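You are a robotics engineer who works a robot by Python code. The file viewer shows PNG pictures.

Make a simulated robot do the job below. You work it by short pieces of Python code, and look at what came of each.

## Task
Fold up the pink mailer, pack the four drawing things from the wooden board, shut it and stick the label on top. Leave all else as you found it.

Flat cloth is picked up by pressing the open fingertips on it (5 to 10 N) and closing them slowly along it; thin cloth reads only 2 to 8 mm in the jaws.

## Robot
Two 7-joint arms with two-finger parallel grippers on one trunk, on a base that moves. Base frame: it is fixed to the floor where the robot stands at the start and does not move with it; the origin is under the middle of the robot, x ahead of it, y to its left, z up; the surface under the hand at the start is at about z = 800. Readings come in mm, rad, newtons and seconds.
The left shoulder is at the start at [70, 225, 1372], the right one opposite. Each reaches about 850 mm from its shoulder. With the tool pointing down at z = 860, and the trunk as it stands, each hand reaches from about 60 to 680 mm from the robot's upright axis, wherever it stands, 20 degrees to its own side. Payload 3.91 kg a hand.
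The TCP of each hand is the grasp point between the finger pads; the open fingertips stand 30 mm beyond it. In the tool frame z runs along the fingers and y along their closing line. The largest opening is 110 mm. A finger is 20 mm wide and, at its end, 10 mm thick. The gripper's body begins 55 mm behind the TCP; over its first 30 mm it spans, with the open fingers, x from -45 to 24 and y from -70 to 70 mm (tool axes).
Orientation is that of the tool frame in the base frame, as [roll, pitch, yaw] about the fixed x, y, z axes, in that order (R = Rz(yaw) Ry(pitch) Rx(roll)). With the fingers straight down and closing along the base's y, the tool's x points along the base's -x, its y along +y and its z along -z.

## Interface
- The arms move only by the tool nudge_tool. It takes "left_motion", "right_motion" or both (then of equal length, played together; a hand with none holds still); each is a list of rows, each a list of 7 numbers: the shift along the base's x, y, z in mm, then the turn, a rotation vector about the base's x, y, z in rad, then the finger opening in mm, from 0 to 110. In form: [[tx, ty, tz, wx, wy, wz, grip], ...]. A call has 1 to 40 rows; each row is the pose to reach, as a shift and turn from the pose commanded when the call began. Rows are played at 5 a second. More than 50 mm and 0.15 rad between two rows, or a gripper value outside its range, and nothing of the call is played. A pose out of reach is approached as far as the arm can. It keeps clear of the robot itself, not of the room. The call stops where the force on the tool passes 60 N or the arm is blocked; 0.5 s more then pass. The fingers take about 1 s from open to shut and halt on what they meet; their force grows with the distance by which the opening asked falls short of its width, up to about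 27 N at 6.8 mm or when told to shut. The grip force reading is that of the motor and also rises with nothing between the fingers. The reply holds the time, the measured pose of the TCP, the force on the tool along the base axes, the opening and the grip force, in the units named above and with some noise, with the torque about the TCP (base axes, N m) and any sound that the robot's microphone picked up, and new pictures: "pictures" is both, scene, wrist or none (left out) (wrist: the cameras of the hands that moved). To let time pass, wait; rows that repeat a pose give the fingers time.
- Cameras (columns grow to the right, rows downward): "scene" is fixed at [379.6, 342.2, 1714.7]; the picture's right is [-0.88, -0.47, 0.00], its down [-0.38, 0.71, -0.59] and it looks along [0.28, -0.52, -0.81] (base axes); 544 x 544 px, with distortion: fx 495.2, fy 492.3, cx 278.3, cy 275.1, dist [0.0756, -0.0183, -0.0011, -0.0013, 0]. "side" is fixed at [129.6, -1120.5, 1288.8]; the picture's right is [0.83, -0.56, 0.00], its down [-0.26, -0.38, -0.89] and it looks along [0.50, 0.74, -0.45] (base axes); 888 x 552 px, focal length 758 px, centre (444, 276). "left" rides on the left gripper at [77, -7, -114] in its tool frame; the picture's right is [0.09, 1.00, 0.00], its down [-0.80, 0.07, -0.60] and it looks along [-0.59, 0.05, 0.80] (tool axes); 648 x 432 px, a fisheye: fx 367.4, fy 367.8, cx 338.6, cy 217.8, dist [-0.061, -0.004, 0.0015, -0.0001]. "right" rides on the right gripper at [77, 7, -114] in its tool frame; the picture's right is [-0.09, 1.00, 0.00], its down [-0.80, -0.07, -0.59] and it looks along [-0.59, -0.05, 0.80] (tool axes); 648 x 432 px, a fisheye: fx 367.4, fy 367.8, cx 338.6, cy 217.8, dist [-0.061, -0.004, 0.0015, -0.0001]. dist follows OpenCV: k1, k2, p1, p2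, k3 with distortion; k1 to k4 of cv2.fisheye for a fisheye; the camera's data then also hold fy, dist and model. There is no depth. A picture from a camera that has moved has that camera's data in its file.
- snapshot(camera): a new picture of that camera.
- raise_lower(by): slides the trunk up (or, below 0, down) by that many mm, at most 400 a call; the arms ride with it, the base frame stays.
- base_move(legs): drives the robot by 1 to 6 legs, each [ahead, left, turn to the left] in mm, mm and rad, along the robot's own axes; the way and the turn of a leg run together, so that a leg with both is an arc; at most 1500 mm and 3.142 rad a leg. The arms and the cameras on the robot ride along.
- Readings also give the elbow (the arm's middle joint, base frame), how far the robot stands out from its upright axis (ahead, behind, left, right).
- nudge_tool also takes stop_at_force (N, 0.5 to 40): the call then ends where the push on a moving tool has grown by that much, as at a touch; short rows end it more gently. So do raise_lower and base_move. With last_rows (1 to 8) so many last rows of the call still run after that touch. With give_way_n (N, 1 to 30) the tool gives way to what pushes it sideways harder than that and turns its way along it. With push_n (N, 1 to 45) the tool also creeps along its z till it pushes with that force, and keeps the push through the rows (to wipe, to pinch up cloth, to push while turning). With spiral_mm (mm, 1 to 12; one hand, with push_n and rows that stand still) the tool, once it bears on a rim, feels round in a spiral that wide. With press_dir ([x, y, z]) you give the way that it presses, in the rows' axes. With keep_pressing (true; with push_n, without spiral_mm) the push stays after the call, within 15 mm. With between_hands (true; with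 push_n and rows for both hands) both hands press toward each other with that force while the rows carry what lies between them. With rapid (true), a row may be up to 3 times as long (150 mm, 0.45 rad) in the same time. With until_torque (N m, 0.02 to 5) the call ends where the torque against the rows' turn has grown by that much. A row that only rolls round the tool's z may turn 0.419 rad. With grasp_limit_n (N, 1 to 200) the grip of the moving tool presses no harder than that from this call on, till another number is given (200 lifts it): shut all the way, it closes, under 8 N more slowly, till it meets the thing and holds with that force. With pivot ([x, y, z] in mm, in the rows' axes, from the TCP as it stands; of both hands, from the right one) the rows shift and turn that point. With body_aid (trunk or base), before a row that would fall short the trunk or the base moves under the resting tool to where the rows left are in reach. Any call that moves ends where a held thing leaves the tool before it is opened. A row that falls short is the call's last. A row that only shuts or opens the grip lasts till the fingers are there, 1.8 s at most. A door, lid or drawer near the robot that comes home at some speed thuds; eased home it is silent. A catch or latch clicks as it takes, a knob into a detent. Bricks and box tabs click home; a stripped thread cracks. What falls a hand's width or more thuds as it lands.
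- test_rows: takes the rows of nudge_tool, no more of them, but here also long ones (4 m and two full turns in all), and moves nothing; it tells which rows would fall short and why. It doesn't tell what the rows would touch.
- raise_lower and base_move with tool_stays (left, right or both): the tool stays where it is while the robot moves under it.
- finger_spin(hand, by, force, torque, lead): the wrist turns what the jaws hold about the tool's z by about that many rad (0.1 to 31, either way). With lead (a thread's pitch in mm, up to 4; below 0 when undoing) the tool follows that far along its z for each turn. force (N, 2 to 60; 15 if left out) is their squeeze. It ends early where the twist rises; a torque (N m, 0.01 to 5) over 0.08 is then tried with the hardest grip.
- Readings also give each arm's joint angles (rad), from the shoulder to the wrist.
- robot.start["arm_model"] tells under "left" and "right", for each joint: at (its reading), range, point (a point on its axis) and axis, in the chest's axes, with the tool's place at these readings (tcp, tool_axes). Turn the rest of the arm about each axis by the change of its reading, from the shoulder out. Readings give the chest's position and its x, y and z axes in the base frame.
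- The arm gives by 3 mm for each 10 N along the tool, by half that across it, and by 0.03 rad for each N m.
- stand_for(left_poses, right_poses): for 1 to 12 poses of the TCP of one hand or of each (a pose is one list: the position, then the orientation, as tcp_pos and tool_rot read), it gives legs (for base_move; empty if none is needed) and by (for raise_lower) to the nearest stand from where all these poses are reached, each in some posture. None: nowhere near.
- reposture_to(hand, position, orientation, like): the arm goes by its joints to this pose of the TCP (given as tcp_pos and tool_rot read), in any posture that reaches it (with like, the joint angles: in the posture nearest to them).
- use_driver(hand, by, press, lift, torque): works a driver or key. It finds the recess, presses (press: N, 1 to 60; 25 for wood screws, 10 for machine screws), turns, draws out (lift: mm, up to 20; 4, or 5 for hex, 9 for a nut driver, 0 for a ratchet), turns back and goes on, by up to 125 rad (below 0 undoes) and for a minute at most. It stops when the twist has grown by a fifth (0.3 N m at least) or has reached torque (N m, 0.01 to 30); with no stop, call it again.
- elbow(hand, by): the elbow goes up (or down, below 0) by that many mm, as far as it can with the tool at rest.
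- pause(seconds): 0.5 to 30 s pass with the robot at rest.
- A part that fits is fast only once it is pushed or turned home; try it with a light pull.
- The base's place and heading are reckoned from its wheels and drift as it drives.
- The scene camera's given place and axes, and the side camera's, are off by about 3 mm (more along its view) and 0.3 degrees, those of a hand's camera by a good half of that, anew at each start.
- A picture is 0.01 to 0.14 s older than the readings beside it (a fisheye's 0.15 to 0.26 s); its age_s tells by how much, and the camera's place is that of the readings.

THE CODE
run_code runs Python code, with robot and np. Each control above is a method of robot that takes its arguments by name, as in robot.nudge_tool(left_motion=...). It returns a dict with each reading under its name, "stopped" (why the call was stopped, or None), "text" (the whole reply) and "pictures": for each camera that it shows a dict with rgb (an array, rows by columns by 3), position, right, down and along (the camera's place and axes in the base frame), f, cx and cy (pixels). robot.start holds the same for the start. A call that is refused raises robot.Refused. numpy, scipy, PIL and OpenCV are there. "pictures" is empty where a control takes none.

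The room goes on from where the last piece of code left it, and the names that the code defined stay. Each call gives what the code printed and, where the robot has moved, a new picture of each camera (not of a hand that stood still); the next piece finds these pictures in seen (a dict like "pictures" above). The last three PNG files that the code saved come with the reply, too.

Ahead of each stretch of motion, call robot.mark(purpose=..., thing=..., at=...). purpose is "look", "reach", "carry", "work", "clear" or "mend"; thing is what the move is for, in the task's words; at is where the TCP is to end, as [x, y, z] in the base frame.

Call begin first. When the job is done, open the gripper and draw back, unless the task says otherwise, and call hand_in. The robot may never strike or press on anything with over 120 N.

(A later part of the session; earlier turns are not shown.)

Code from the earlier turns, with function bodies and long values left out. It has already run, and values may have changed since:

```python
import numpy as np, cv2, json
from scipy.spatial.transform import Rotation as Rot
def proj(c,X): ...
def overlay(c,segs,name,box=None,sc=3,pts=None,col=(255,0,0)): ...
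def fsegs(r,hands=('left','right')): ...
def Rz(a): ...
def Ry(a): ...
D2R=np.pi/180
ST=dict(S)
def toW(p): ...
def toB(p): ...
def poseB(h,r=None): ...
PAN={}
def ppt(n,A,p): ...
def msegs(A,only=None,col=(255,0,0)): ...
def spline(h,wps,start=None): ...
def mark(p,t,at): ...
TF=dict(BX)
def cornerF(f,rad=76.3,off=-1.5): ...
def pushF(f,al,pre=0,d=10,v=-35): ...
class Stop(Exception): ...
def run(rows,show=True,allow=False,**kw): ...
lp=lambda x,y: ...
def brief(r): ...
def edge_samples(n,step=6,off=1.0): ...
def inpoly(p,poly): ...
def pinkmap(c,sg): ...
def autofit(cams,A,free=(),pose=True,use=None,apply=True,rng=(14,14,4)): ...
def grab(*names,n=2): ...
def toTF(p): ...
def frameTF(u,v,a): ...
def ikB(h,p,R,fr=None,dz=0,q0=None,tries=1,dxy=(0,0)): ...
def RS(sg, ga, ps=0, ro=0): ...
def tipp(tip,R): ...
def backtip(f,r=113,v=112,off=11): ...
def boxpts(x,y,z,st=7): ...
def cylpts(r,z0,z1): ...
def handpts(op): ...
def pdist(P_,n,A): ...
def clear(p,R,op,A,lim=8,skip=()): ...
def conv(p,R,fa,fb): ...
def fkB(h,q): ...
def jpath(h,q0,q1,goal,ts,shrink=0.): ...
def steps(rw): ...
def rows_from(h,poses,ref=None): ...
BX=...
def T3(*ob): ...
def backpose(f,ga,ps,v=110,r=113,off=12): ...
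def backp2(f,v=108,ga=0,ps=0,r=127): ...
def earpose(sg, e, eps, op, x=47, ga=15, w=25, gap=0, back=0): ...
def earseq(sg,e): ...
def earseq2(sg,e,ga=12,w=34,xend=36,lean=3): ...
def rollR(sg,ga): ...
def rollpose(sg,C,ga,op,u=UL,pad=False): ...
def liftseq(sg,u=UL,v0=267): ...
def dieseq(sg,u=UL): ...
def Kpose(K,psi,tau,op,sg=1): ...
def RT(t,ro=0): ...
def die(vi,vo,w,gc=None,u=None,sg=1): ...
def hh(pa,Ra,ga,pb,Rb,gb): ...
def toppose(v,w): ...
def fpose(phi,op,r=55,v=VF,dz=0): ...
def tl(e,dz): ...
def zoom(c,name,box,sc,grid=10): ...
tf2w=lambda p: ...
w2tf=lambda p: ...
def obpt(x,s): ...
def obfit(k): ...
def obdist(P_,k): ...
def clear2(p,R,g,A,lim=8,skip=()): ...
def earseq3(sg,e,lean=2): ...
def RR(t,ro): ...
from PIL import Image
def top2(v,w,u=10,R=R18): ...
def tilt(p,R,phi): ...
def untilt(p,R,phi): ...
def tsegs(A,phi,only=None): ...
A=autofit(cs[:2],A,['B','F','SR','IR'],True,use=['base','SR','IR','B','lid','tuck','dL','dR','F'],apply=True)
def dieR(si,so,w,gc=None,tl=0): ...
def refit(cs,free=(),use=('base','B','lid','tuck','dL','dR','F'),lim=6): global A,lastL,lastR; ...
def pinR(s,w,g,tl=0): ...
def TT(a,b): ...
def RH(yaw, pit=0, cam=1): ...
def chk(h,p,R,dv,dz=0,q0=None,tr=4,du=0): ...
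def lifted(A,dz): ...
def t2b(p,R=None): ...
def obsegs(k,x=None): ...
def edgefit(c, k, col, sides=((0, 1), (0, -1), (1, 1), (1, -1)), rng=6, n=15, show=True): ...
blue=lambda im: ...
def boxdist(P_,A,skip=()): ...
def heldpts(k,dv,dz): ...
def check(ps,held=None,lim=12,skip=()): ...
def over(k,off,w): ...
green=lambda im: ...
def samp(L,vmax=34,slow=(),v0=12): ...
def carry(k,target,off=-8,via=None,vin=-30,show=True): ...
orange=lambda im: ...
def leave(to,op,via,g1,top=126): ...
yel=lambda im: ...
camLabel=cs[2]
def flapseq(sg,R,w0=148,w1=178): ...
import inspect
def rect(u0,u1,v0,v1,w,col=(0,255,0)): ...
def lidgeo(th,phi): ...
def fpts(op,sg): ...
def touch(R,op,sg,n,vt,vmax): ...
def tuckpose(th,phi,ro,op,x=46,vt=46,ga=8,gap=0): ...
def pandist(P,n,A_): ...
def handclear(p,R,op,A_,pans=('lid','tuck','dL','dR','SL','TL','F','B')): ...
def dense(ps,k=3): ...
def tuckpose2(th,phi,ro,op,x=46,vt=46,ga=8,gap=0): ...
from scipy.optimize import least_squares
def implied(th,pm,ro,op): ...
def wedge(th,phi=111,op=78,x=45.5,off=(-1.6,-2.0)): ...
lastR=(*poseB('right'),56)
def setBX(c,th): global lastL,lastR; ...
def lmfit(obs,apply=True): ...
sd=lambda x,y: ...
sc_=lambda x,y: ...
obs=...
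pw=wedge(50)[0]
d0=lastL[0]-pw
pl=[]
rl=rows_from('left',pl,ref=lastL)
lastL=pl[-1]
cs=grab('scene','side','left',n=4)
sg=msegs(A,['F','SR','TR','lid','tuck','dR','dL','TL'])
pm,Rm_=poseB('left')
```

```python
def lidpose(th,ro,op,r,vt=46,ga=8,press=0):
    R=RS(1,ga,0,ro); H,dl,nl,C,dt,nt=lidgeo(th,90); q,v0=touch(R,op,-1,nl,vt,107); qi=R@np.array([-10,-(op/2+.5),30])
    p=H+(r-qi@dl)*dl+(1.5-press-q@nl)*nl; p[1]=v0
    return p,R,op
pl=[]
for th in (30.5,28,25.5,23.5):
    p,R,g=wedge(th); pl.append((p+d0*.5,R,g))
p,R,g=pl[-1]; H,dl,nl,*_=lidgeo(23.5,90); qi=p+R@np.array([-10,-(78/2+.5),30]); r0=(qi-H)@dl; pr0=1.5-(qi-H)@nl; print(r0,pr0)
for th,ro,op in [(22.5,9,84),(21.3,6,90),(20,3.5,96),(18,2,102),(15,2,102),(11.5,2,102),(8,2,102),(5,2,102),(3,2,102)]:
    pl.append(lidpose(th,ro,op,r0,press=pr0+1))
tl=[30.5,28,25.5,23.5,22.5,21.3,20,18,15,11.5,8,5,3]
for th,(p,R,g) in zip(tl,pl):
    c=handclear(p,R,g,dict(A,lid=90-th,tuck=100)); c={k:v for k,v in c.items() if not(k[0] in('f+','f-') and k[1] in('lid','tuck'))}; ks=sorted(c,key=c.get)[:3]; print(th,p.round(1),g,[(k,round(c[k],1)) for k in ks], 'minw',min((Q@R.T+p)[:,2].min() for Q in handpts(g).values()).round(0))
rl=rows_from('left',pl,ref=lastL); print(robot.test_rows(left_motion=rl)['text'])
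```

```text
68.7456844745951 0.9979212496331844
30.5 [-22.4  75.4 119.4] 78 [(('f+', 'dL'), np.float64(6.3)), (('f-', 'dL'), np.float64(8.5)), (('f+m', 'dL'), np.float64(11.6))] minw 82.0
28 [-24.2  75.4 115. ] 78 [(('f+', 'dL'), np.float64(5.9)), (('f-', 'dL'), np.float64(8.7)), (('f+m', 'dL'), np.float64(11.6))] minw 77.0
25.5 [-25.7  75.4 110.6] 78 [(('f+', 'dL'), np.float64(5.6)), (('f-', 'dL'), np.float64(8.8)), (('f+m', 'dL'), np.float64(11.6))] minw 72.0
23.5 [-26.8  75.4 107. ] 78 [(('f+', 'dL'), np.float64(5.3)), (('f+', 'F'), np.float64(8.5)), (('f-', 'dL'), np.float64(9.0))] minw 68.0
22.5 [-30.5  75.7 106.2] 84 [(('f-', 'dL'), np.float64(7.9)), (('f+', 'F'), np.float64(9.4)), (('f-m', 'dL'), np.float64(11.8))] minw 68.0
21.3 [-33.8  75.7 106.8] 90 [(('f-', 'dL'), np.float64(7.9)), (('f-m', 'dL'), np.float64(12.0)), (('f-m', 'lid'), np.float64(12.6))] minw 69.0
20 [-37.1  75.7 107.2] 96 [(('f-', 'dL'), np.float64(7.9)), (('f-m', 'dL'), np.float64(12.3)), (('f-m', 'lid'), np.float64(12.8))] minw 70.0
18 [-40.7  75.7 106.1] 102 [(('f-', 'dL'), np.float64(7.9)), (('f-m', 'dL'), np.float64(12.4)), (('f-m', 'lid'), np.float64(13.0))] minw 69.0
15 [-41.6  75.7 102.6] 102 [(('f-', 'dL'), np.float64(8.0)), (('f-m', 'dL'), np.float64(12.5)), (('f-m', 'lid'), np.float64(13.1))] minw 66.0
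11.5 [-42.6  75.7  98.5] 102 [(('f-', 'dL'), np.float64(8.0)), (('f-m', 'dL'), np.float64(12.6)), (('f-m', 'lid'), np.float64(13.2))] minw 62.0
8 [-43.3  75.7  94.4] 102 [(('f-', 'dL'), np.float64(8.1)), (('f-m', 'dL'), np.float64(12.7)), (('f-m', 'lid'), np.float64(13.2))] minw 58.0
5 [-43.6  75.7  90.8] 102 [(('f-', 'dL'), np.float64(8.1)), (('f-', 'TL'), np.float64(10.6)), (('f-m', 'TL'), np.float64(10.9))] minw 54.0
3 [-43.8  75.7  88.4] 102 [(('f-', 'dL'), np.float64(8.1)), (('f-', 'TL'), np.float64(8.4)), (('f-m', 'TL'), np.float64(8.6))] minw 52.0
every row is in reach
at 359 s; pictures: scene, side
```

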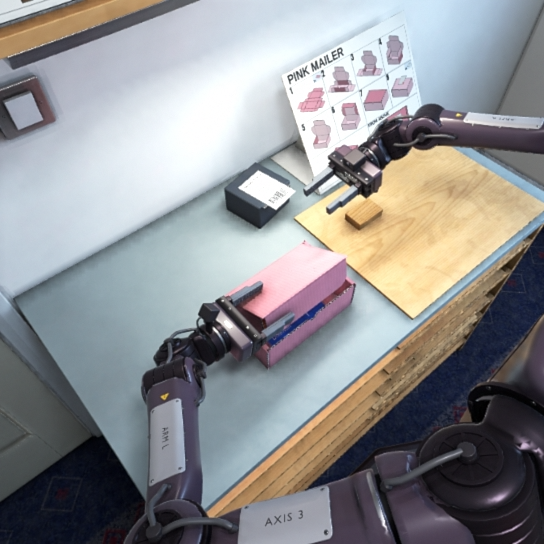

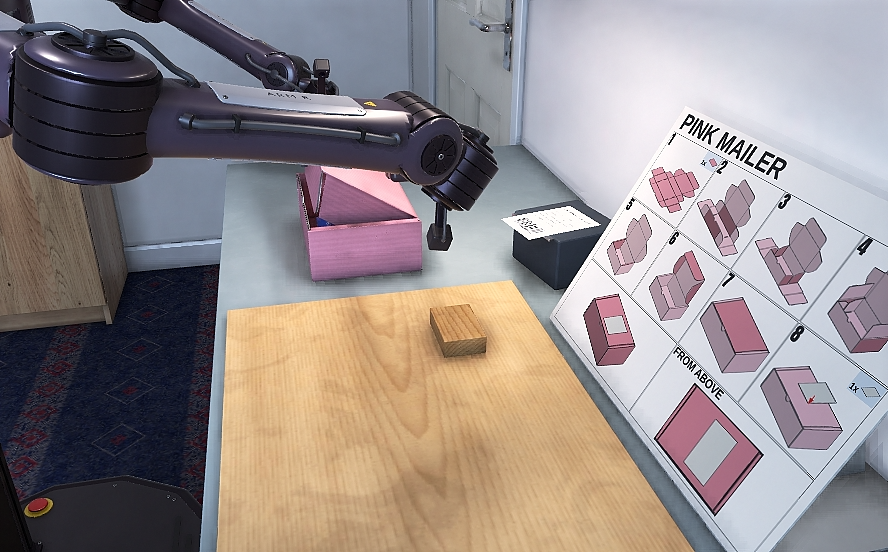

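```python
mark('work','lid of the mailer',pl[-1][0])
r=run(dict(left_motion=rl),stop_at_force=10)
if not r.get('stopped'): lastL=pl[-1]
A.update(lid=90-4,tuck=92)
cs=grab('scene','side','left',n=3)
sg=msegs(A,['F','SR','TR','lid','TL'])
overlay(cs[0],sg,'a.png',(210,225,370,380),6)
overlay(cs[1],[],'b.png',(285,155,435,290),7)
```

```text
t 361.7 stopped: None
  left p [-41.9  77.   88.7] zyx [ 87.3   0.2 -82.3] F [-0.2  0.7  2.9]  T [-0.08 -0.17  0.01] op 102.1 g 0.8 q [ 0.99  1.01 -1.61  1.5  -0.15  1.   -2.37]
  right p [  69.4 -166.5  195.6] zyx [89.6 -1.2 79.9] F [-0.1 -0.1 -0.5]  T [-0.01 -0.   -0.02] op 56.2 g 0.0 q [ 1.24  0.81 -1.48  1.24 -0.46  1.04  0.89]
  | stops so far: 2, the hardest at 89 N
at 362 s; pictures: scene, left, side, a.png, b.png
```

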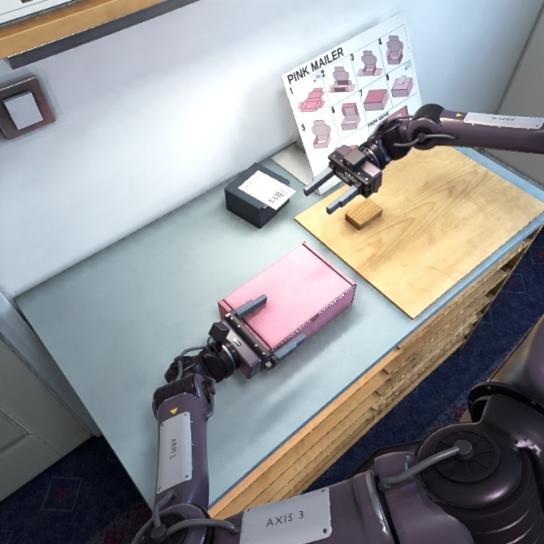

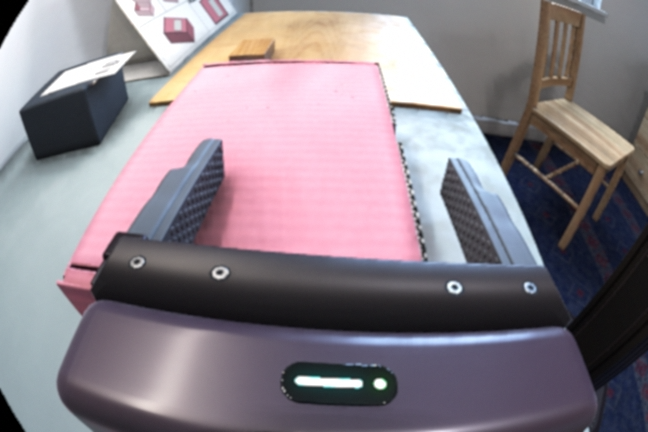

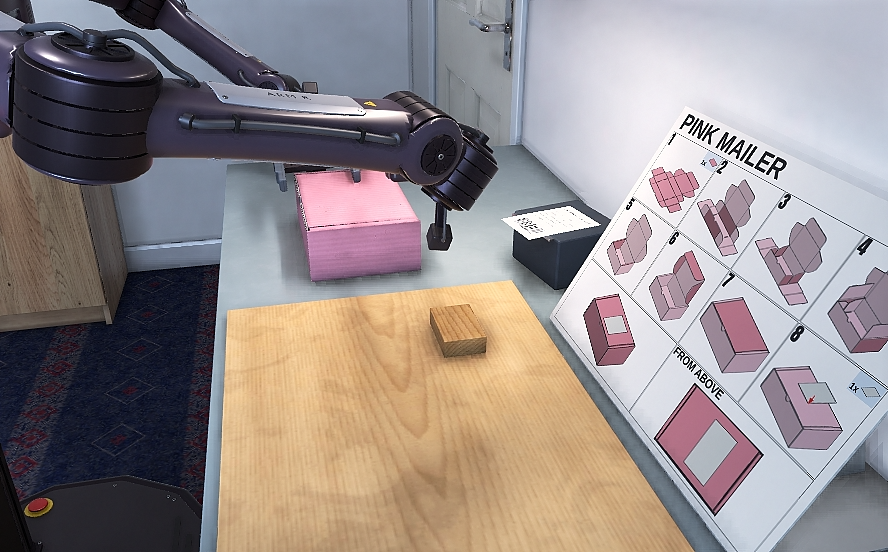

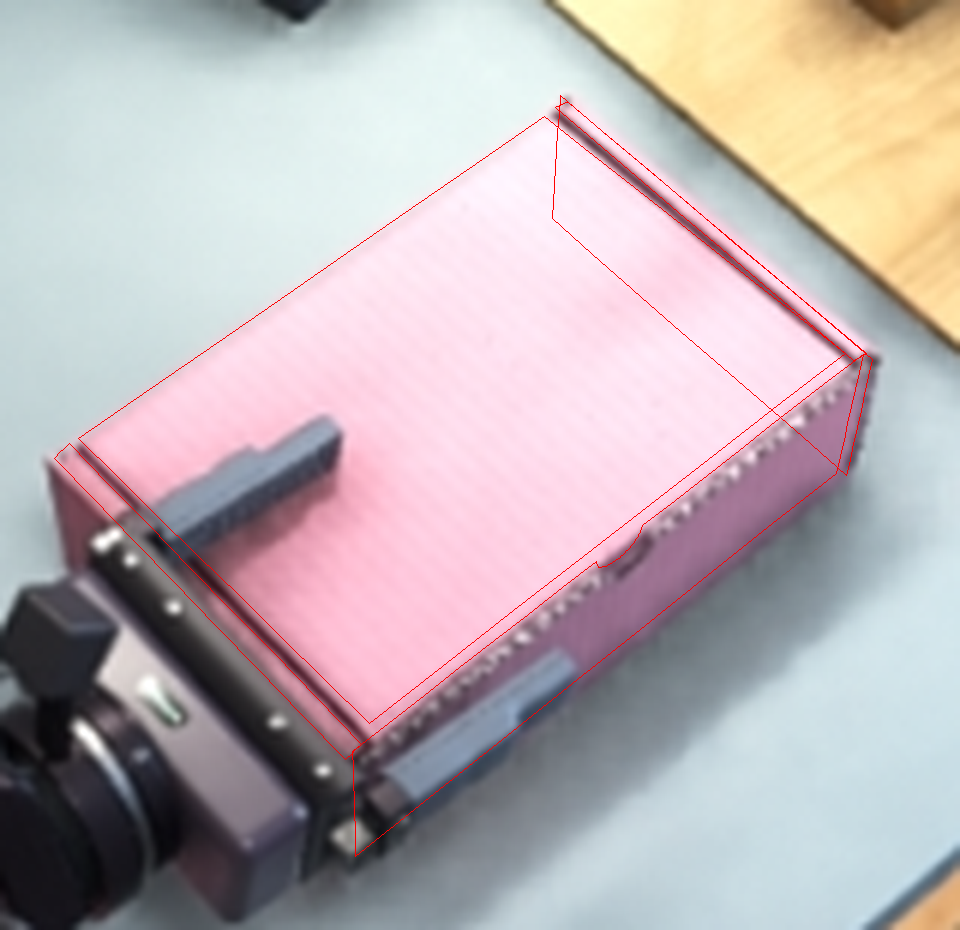

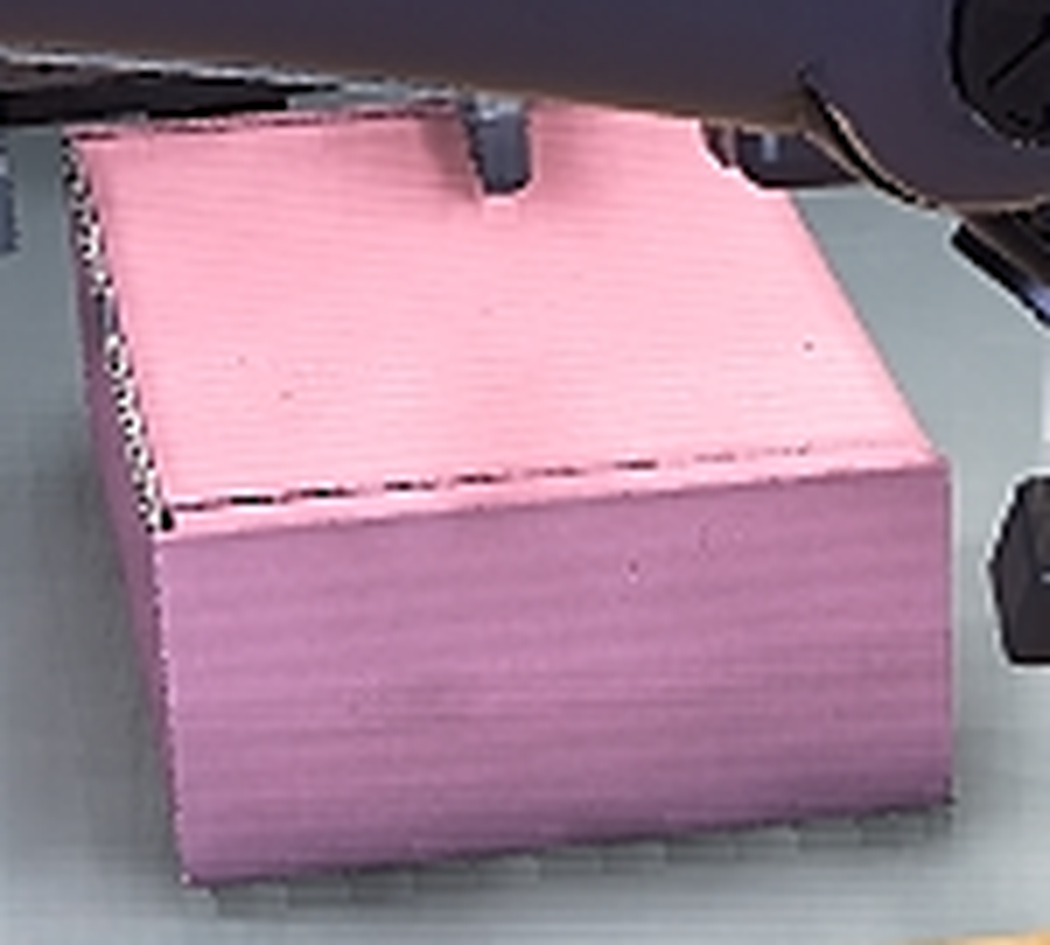

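```python
def lowpt(h):
    p,R=poseB(h); op=ST[h+'_opening']; out=[]
    for sg in (1,-1):
        Q=fpts(op,sg)@R.T+p; out.append(Q[np.argmin(Q[:,2])].round(1))
    return out
print(lowpt('left'))
pl=[(lastL[0]+[0,0,-d],lastL[1],102) for d in (1.5,3,4.5,6,6,6)]
mark('work','lid of the mailer',pl[-1][0])
r=run(dict(left_motion=rows_from('left',pl,ref=lastL)),stop_at_force=7)
if not r.get('stopped'): lastL=pl[-1]
print(lowpt('left'))
cs=grab('scene','side','left',n=3)
overlay(cs[0],[],'a.png',(210,225,370,380),6)
overlay(cs[1],[],'b.png',(285,155,435,290),7)
```

```text
[array([-103. ,   49.2,   71.9]), array([ 9.9, 48. , 77.1])]
t 363.3 stopped: None
  left p [-42.6  77.1  83.7] zyx [ 86.7   0.2 -82.6] F [-0.7  0.1  8.6] Fm [-1.8  -0.05  8.05] T [-0.26 -0.45 -0.05] op 101.5 g 0.0 q [ 0.98  1.   -1.62  1.48 -0.14  1.01 -2.38]
  right p [  69.  -166.6  195.6] zyx [89.6 -1.2 80. ] F [ 0.   0.9 -0.5] Fm [ 0.54 -0.04 -0.29] T [-0.02  0.06  0.02] op 56.2 g 0.1 q [ 1.24  0.81 -1.49  1.24 -0.46  1.04  0.89]
  | stops so far: 2, the hardest at 89 N
[array([-103.3,   49.3,   66.4]), array([ 9. , 48.1, 72.8])]
at 363 s; pictures: scene, left, side, a.png, b.png
```

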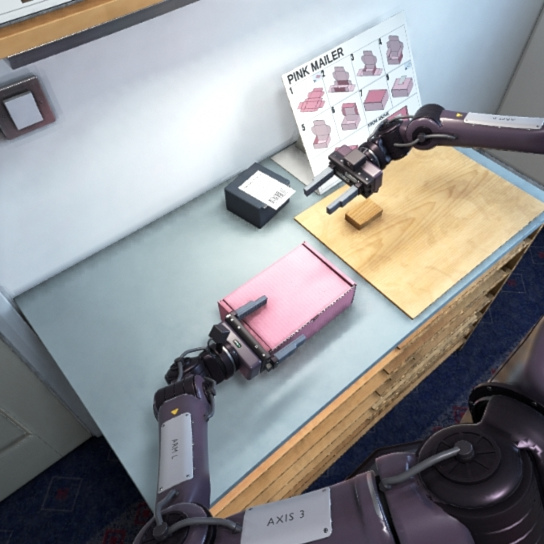

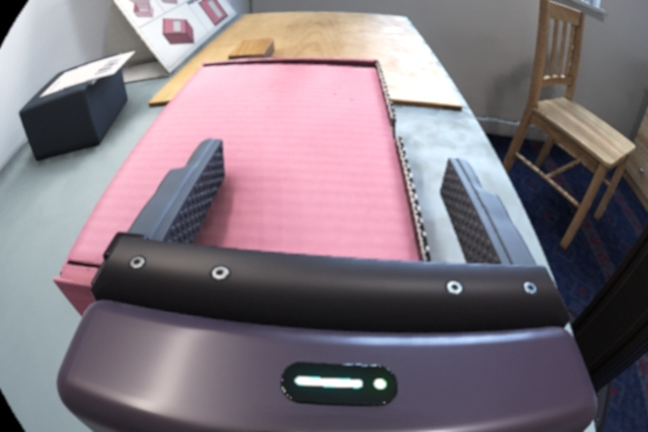

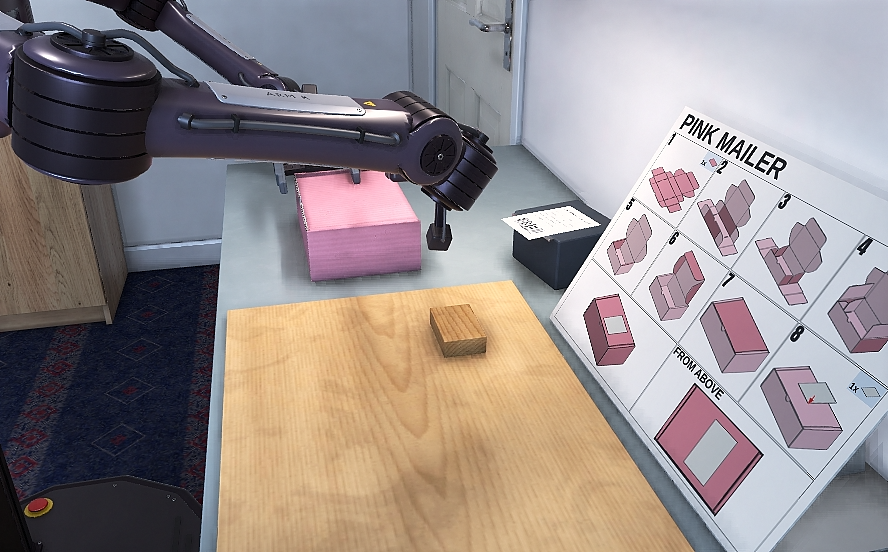

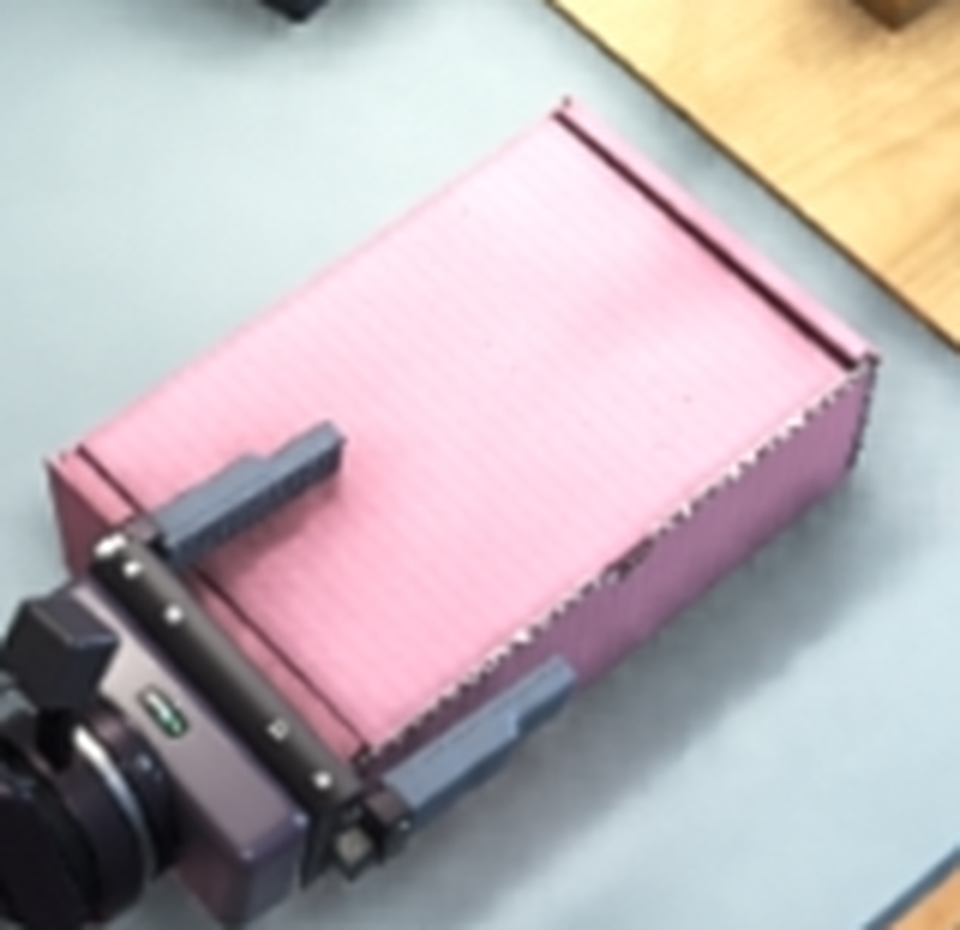

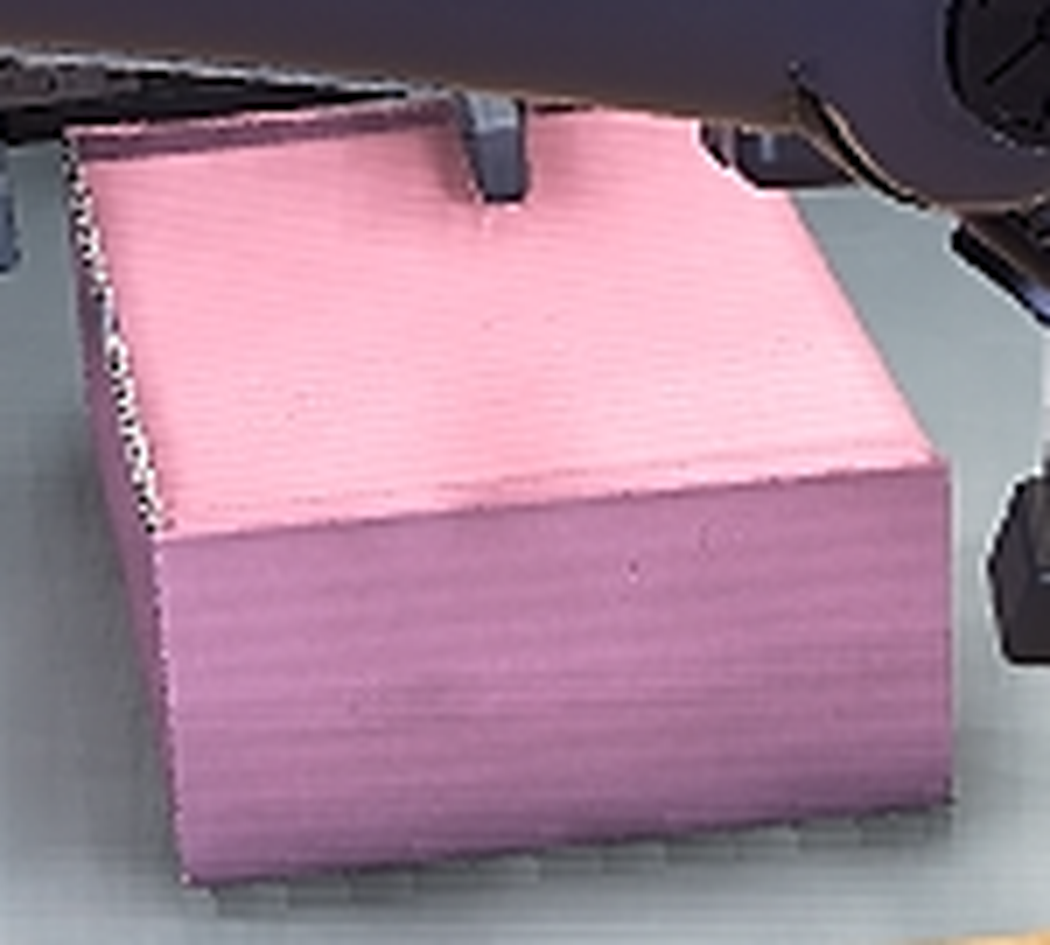

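```python
print(robot.start['arm_model']['right']['range']); print(robot.start['arm_model']['left']['range'])
cs=grab('scene','side','left',n=5)
overlay(cs[1],[],'a.png',(630,330,860,530),4.5)
overlay(cs[1],[],'b.png',(490,185,620,300),8)
Image.fromarray(camLabel['rgb']).resize((1296,864),Image.LANCZOS).save('c.png')
print(toTF(np.array(ST['chest position'])), toTF(np.array(ST['right_elbow'])) if 'right_elbow' in ST else [k for k in ST])
```

```text
[[-1.15192, 2.96706], [-0.40143, 2.56563], [-2.56563, 2.56563], [0.03491, 2.51327], [-1.46608, 1.46608], [-2.00713, 2.00713], [-3.00197, 3.00197]]
[[-1.15192, 2.96706], [-0.40143, 2.56563], [-2.56563, 2.56563], [0.03491, 2.51327], [-1.46608, 1.46608], [-2.00713, 2.00713], [-3.00197, 3.00197]]
[ 158.17 -140.72 1216.1 ] [ 268.33 -640.37 1146.8 ]
at 363 s; pictures: a.png, b.png, c.png
```

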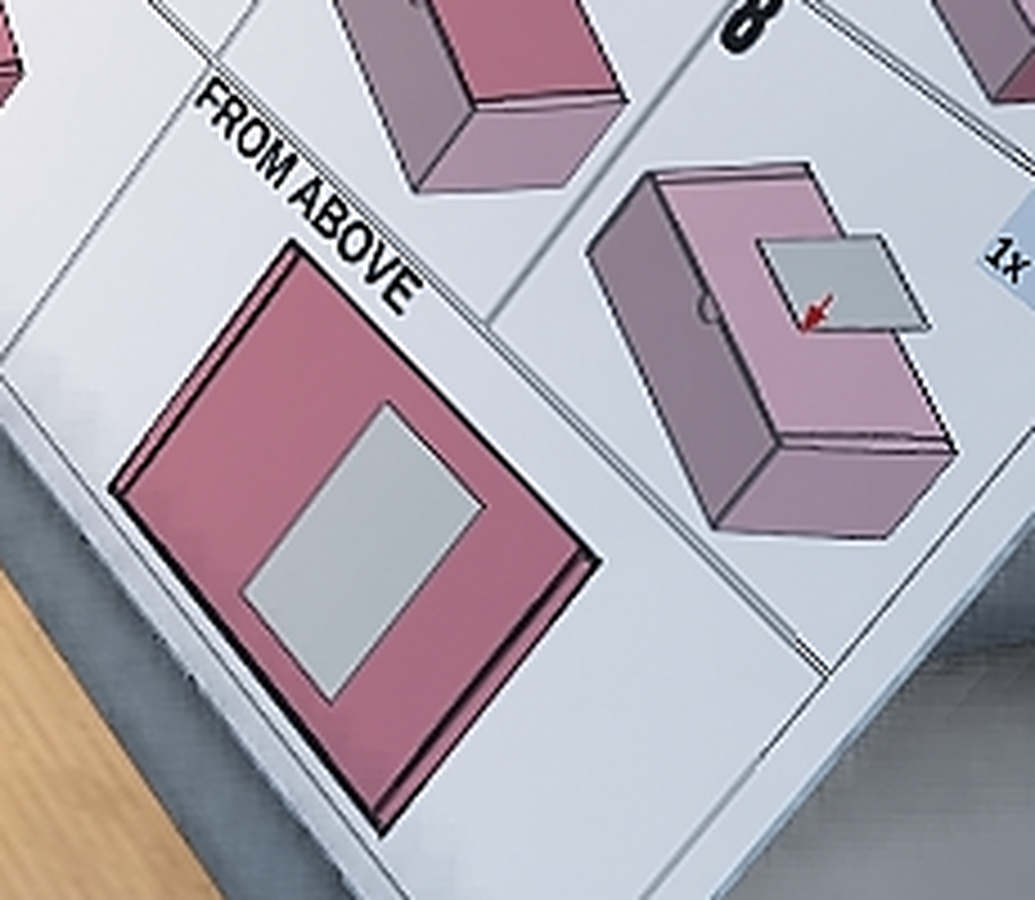

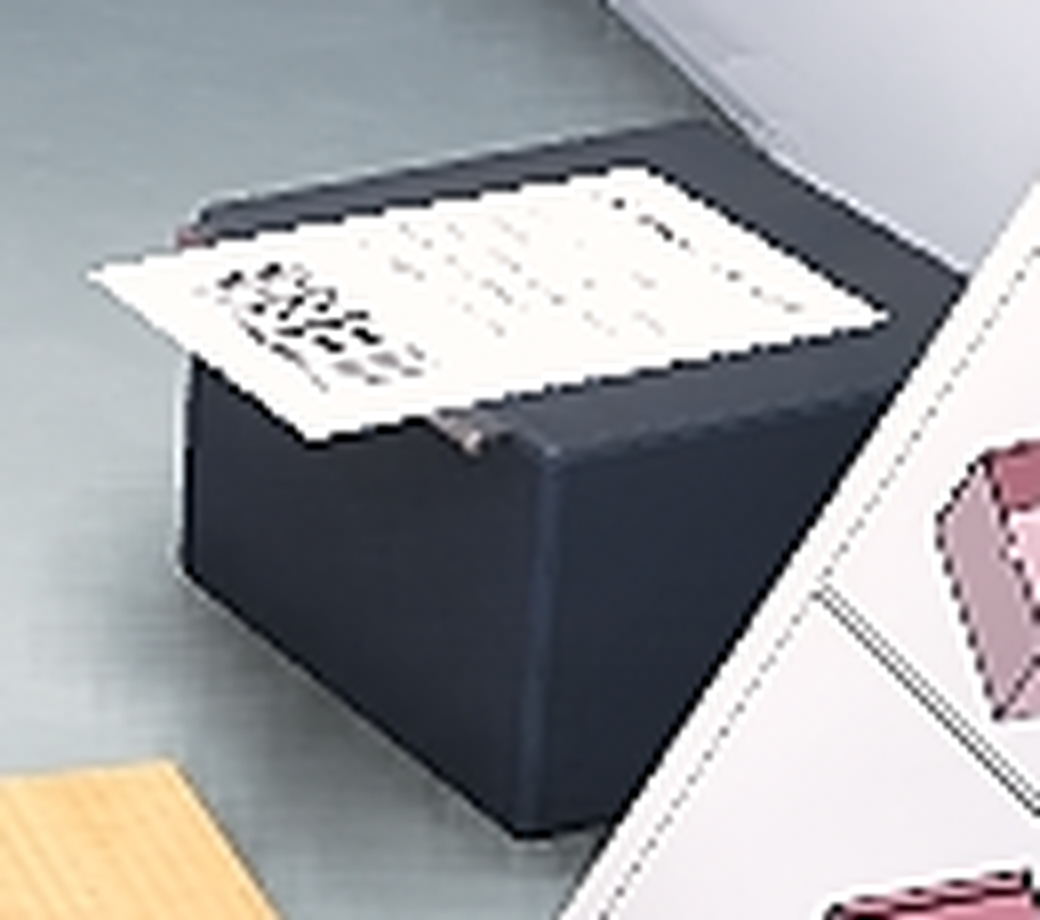

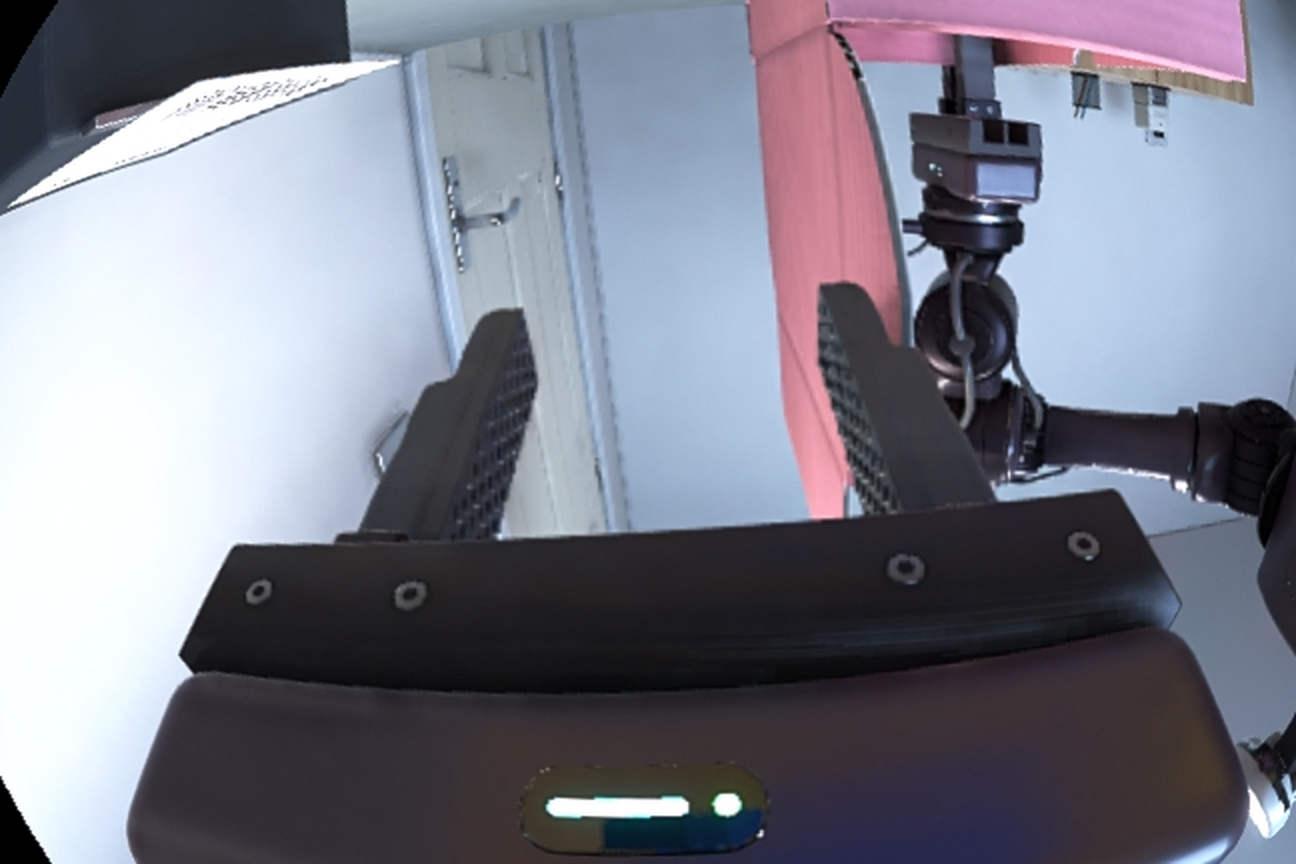

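```python
LY=11.4; ln=np.array([238.,-289.6,72.]); ld=Rz(LY*D2R)[:,0]
lim=np.array(robot.start['arm_model']['right']['range'])
def marg(q): return np.minimum(q-lim[:,0],lim[:,1]-q).min()
print('box in TF',w2tf(toW([0,0,0])).round(1),np.degrees(BX['th']-TF['th']))
for psi in (0,10,15,20,30):
    for nm,tip,yaw,pit in (('pick',ln+19*ld,LY+psi,3),('peel',ln+30*ld+[0,0,50],LY+psi,25),('place',np.array([-1,-144,89.]),psi,8)):
        R=Rz((yaw-psi)*D2R)@Ry(pit*D2R)@RH(psi,0,1); p=tipp(tip,R)
        e,q,P_=ikB('right',p,R,fr=TF,tries=3); print(psi,nm,round(e,2),np.round(q,2),'marg %.2f'%marg(np.array(q)),'elbow',P_[3].round(0),'wrist',P_[5].round(0))
print(RH(0,10,1).round(2))
```

```text
box in TF [  38.2 -121.1    0. ] 0.8878586245609005
0 pick 0.0 [ 0.61  0.43 -1.11  1.18  0.54 -0.16 -0.74] marg 0.83 elbow [-247. -509.  189.] wrist [  37. -329.   85.]
0 peel 0.0 [ 0.91  0.6  -1.16  1.42 -0.09 -0.62 -0.36] marg 1.00 elbow [-205. -554.  262.] wrist [  68. -323.  217.]
0 place 0.0 [-0.15  0.   -1.02  1.76  1.03 -0.09 -1.72] marg 0.41 elbow [-448. -386.  116.] wrist [-223. -144.  122.]
10 pick 0.0 [ 0.63  0.5  -1.09  1.18  0.37  0.02 -0.67] marg 0.90 elbow [-247. -530.  200.] wrist [  48. -366.   85.]
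10 peel 0.0 [ 0.9   0.64 -1.11  1.39 -0.21 -0.38 -0.33] marg 1.04 elbow [-212. -566.  266.] wrist [  78. -360.  216.]
10 place 0.0 [-0.06  0.22 -1.09  1.86  0.93 -0.21 -1.57] marg 0.53 elbow [-422. -450.  118.] wrist [-220. -182.  121.]
15 pick 0.0 [ 0.65  0.53 -1.09  1.15  0.3   0.12 -0.64] marg 0.93 elbow [-245. -536.  206.] wrist [  56. -384.   85.]
15 peel 0.0 [ 0.91  0.66 -1.1   1.35 -0.25 -0.25 -0.32] marg 1.06 elbow [-212. -569.  269.] wrist [  86. -378.  214.]
15 place 0.0 [-0.    0.33 -1.12  1.89  0.87 -0.25 -1.46] marg 0.60 elbow [-407. -481.  125.] wrist [-215. -201.  120.]
20 pick 0.0 [ 0.68  0.54 -1.09  1.11  0.23  0.23 -0.62] marg 0.94 elbow [-240. -540.  213.] wrist [  65. -400.   85.]
20 peel 0.0 [ 0.92  0.66 -1.1   1.3  -0.3  -0.12 -0.32] marg 1.06 elbow [-211. -571.  273.] wrist [  95. -394.  211.]
20 place 0.0 [ 0.05  0.43 -1.14  1.92  0.79 -0.27 -1.36] marg 0.59 elbow [-393. -508.  134.] wrist [-210. -219.  120.]
30 pick 0.0 [ 0.75  0.54 -1.12  0.98  0.11  0.46 -0.59] marg 0.94 elbow [-225. -539.  226.] wrist [  88. -431.   84.]
30 peel 0.0 [ 0.98  0.65 -1.12  1.16 -0.37  0.16 -0.33] marg 1.05 elbow [-202. -567.  282.] wrist [ 116. -426.  204.]
30 place 0.0 [ 0.15  0.6  -1.17  1.96  0.61 -0.24 -1.14] marg 0.55 elbow [-368. -554.  160.] wrist [-194. -254.  117.]
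[[-0.   -0.17  0.98]
 [-1.    0.    0.  ]
 [-0.   -0.98 -0.17]]
at 363 s; pictures: none, as the robot has not moved
```

```python
PSI=10
def T2B(p,R):
    W=Rz(TF['th']-BX['th']); return toB(tf2w(np.array(p,float))),W@R
def B2T(P): return np.array([w2tf(toW(q)) for q in np.atleast_2d(P)]) if False else (np.atleast_2d(P)@Rz(BX['th']).T+np.r_[BX['c'],0]-np.r_[TF['c'],0])@Rz(TF['th'])
def RLab(yaw,pit): return Rz(yaw*D2R)@Ry(pit*D2R)@RH(PSI,0,1)
def bdist(P,c,yaw,half,top):
    q=(P-np.r_[c,0])@Rz(yaw*D2R); d=np.c_[np.abs(q[:,0])-half[0],np.abs(q[:,1])-half[1],q[:,2]-top]
    return np.where((d>0).any(1),np.linalg.norm(np.maximum(d,0),axis=1),d.max(1))
dispc=(ln+ld*(27+63))[:2]
def obst(p,R,op):
    out={}; bc=B2T([0,0,0])[0]
    for k,Q in handpts(op).items():
        P=B2T(Q@R.T+p)
        out[k,'box']=bdist(P,bc[:2],np.degrees(BX['th']-TF['th']),(78.5,120),77).min()
        out[k,'block']=bdist(P,(119.5,-439),-3.1,(26,38),26.5).min()
        out[k,'disp']=bdist(P,dispc,LY,(63,60),71).min()
        out[k,'board']=P[:,2].min()-5
        out[k,'card']=bdist(P,(330,-600),0,(79,182),300).min()
    return out
def show(ps,n=2):
    for i,(p,R,g) in enumerate(ps):
        c=obst(p,R,g); ks=sorted(c,key=c.get)[:n]; print(i,B2T(p)[0].round(0),round(g),[(k,round(float(c[k]),1)) for k in ks])
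def slerp(R0,R1,a): return Rot.from_rotvec(Rot.from_matrix(R1@R0.T).as_rotvec()*a).as_matrix()@R0
lastR=(*poseB('right'),56)
Rg=RLab(LY,3); pg=tipp(ln+19*ld,Rg); ppre=pg-40*Rg[:,2]
pB,RB=T2B(ppre,Rg)
w1=T2B((128,-318,168),Rg)[0]; w2=T2B((160,-323,100),Rg)[0]
f,L=spline('right',[(w1,slerp(lastR[1],RB,.55),40),(w2,slerp(lastR[1],RB,.93),28),(pB,RB,26)],start=lastR[:2])
psR=[f(t) for t in samp(L,38,v0=14)]
show(psR)
rr=rows_from('right',psR,ref=lastR); n=len(rr)
up=[2,5,10,15,18]
psL2=[(lastL[0]+[0,0,up[min(i,4)]],lastL[1],102) for i in range(n)]
rl=rows_from('left',psL2,ref=lastL)
print(np.linalg.norm(np.diff(np.array(rr)[:,3:6],axis=0),axis=1).max(),robot.test_rows(left_motion=rl,right_motion=rr)['text'])
q=ST['right_joint angles']
for p,R,g in psR[::3]:
    e,q,P_=ikB('right',p,R,q0=q); print(round(e,2),np.round(q,2))
```

```text
0 [ 110. -289.  195.] 55 [(('cam', 'block'), 86.3), (('j6', 'card'), 93.4)]
1 [ 110. -293.  195.] 54 [(('cam', 'block'), 89.0), (('body', 'card'), 96.6)]
2 [ 112. -298.  193.] 52 [(('cam', 'block'), 92.2), (('f+', 'box'), 95.7)]
3 [ 114. -303.  191.] 50 [(('f+', 'box'), 91.0), (('cam', 'block'), 94.8)]
4 [ 116. -307.  187.] 48 [(('f+', 'box'), 86.8), (('cam', 'block'), 96.9)]
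5 [ 119. -311.  183.] 46 [(('f+', 'box'), 83.2), (('cam', 'block'), 98.2)]
6 [ 122. -314.  178.] 44 [(('f+', 'box'), 80.4), (('cam', 'block'), 98.9)]
7 [ 125. -317.  172.] 42 [(('f+', 'box'), 78.7), (('cam', 'block'), 99.1)]
8 [ 129. -318.  166.] 39 [(('f+', 'box'), 76.8), (('cam', 'block'), 98.6)]
9 [ 132. -320.  158.] 37 [(('f+', 'box'), 72.5), (('cam', 'block'), 95.4)]
10 [ 137. -321.  147.] 35 [(('f+', 'box'), 69.5), (('body', 'block'), 88.3)]
11 [ 142. -322.  133.] 33 [(('f+', 'box'), 69.6), (('body', 'block'), 72.7)]
12 [ 149. -323.  118.] 30 [(('body', 'block'), 56.2), (('body', 'board'), 67.1)]
13 [ 159. -323.  101.] 28 [(('body', 'block'), 38.5), (('body', 'board'), 48.1)]
14 [ 176. -318.   86.] 27 [(('body', 'block'), 27.3), (('body', 'board'), 31.7)]
15 [ 186. -314.   80.] 26 [(('body', 'board'), 24.6), (('body', 'block'), 28.8)]
16 [ 192. -311.   76.] 26 [(('body', 'board'), 20.3), (('j6', 'board'), 26.4)]
0.12666666666666682 every row is in reach
0.0 [ 1.14  0.8  -1.28  1.23 -0.71  0.95  0.69]
0.0 [ 1.    0.91 -1.1   1.44 -0.68  0.63  0.53]
0.0 [ 0.8   0.97 -0.93  1.63 -0.55  0.29  0.31]
0.0 [ 0.57  0.95 -0.81  1.74 -0.32 -0.   -0.03]
0.0 [ 0.39  0.8  -0.8   1.67  0.04 -0.11 -0.51]
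0.0 [ 0.41  0.58 -0.85  1.41  0.27  0.   -0.81]
at 363 s; pictures: scene, side
```

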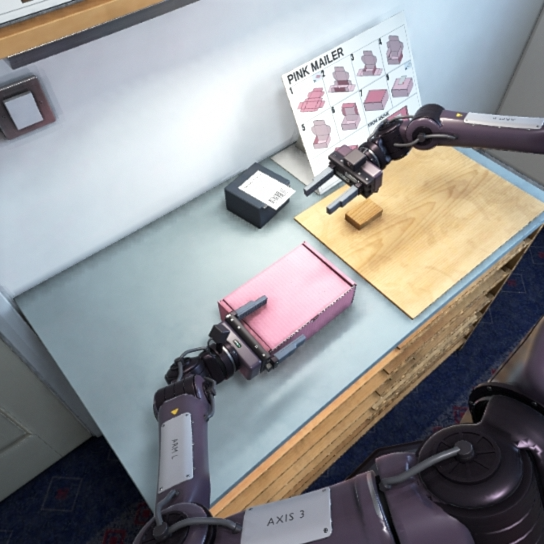

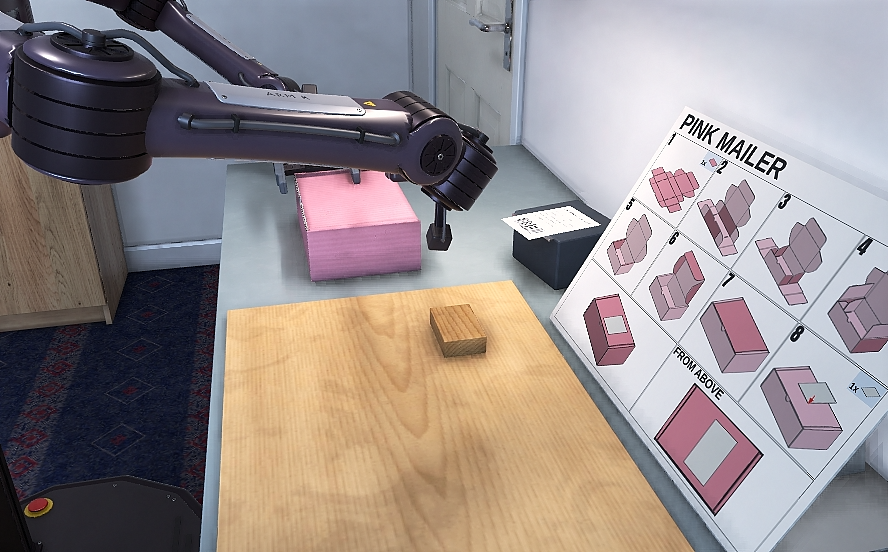

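```python
mark('reach','label',psR[-1][0])
r=run(dict(left_motion=rl,right_motion=rr))
lastR=psR[-1]; lastL=(*poseB('left'),102)
cs=grab('scene','side','left','right',n=3)
LC=np.array([[230,-251.5,72],[245.8,-327.7,72],[358.7,-304.6,72],[342.3,-229,72]])
def lsegs(C=LC,col=(255,0,0)): q=[tf2w(p) for p in C]; return [(q[i],q[(i+1)%4],col) for i in range(4)]
sg=lsegs()+[(a,b,(0,255,255)) for a,b in fsegs(ST,('right',))]
overlay(cs[0],sg,'a.png',(210,150,410,380),4.2)
overlay(cs[1],sg,'b.png',(285,155,620,330),3.2)
overlay(cs[3],sg,'c.png',(160,0,520,300),3)
```

```text
t 367.7 stopped: None
  left p [-42.6  75.1  98.3] zyx [ 88.3   0.1 -82.1] F [ 0.1  0.  -0.4]  T [-0.01  0.01 -0.03] op 101.6 g 0.1 q [ 1.    1.04 -1.6   1.54 -0.17  0.98 -2.34]
  right p [ 150.7 -192.5   75.9] zyx [170.7 -69.2  80.4] F [ 0.1 -0.5 -0.4]  T [-0.04  0.02  0.01] op 27.2 g 0.1 q [ 0.91  0.67 -1.7   1.32  0.68 -0.19 -0.34]
  | stops so far: 2, the hardest at 89 N
at 368 s; pictures: scene, right, left, side, a.png, b.png, c.png
```

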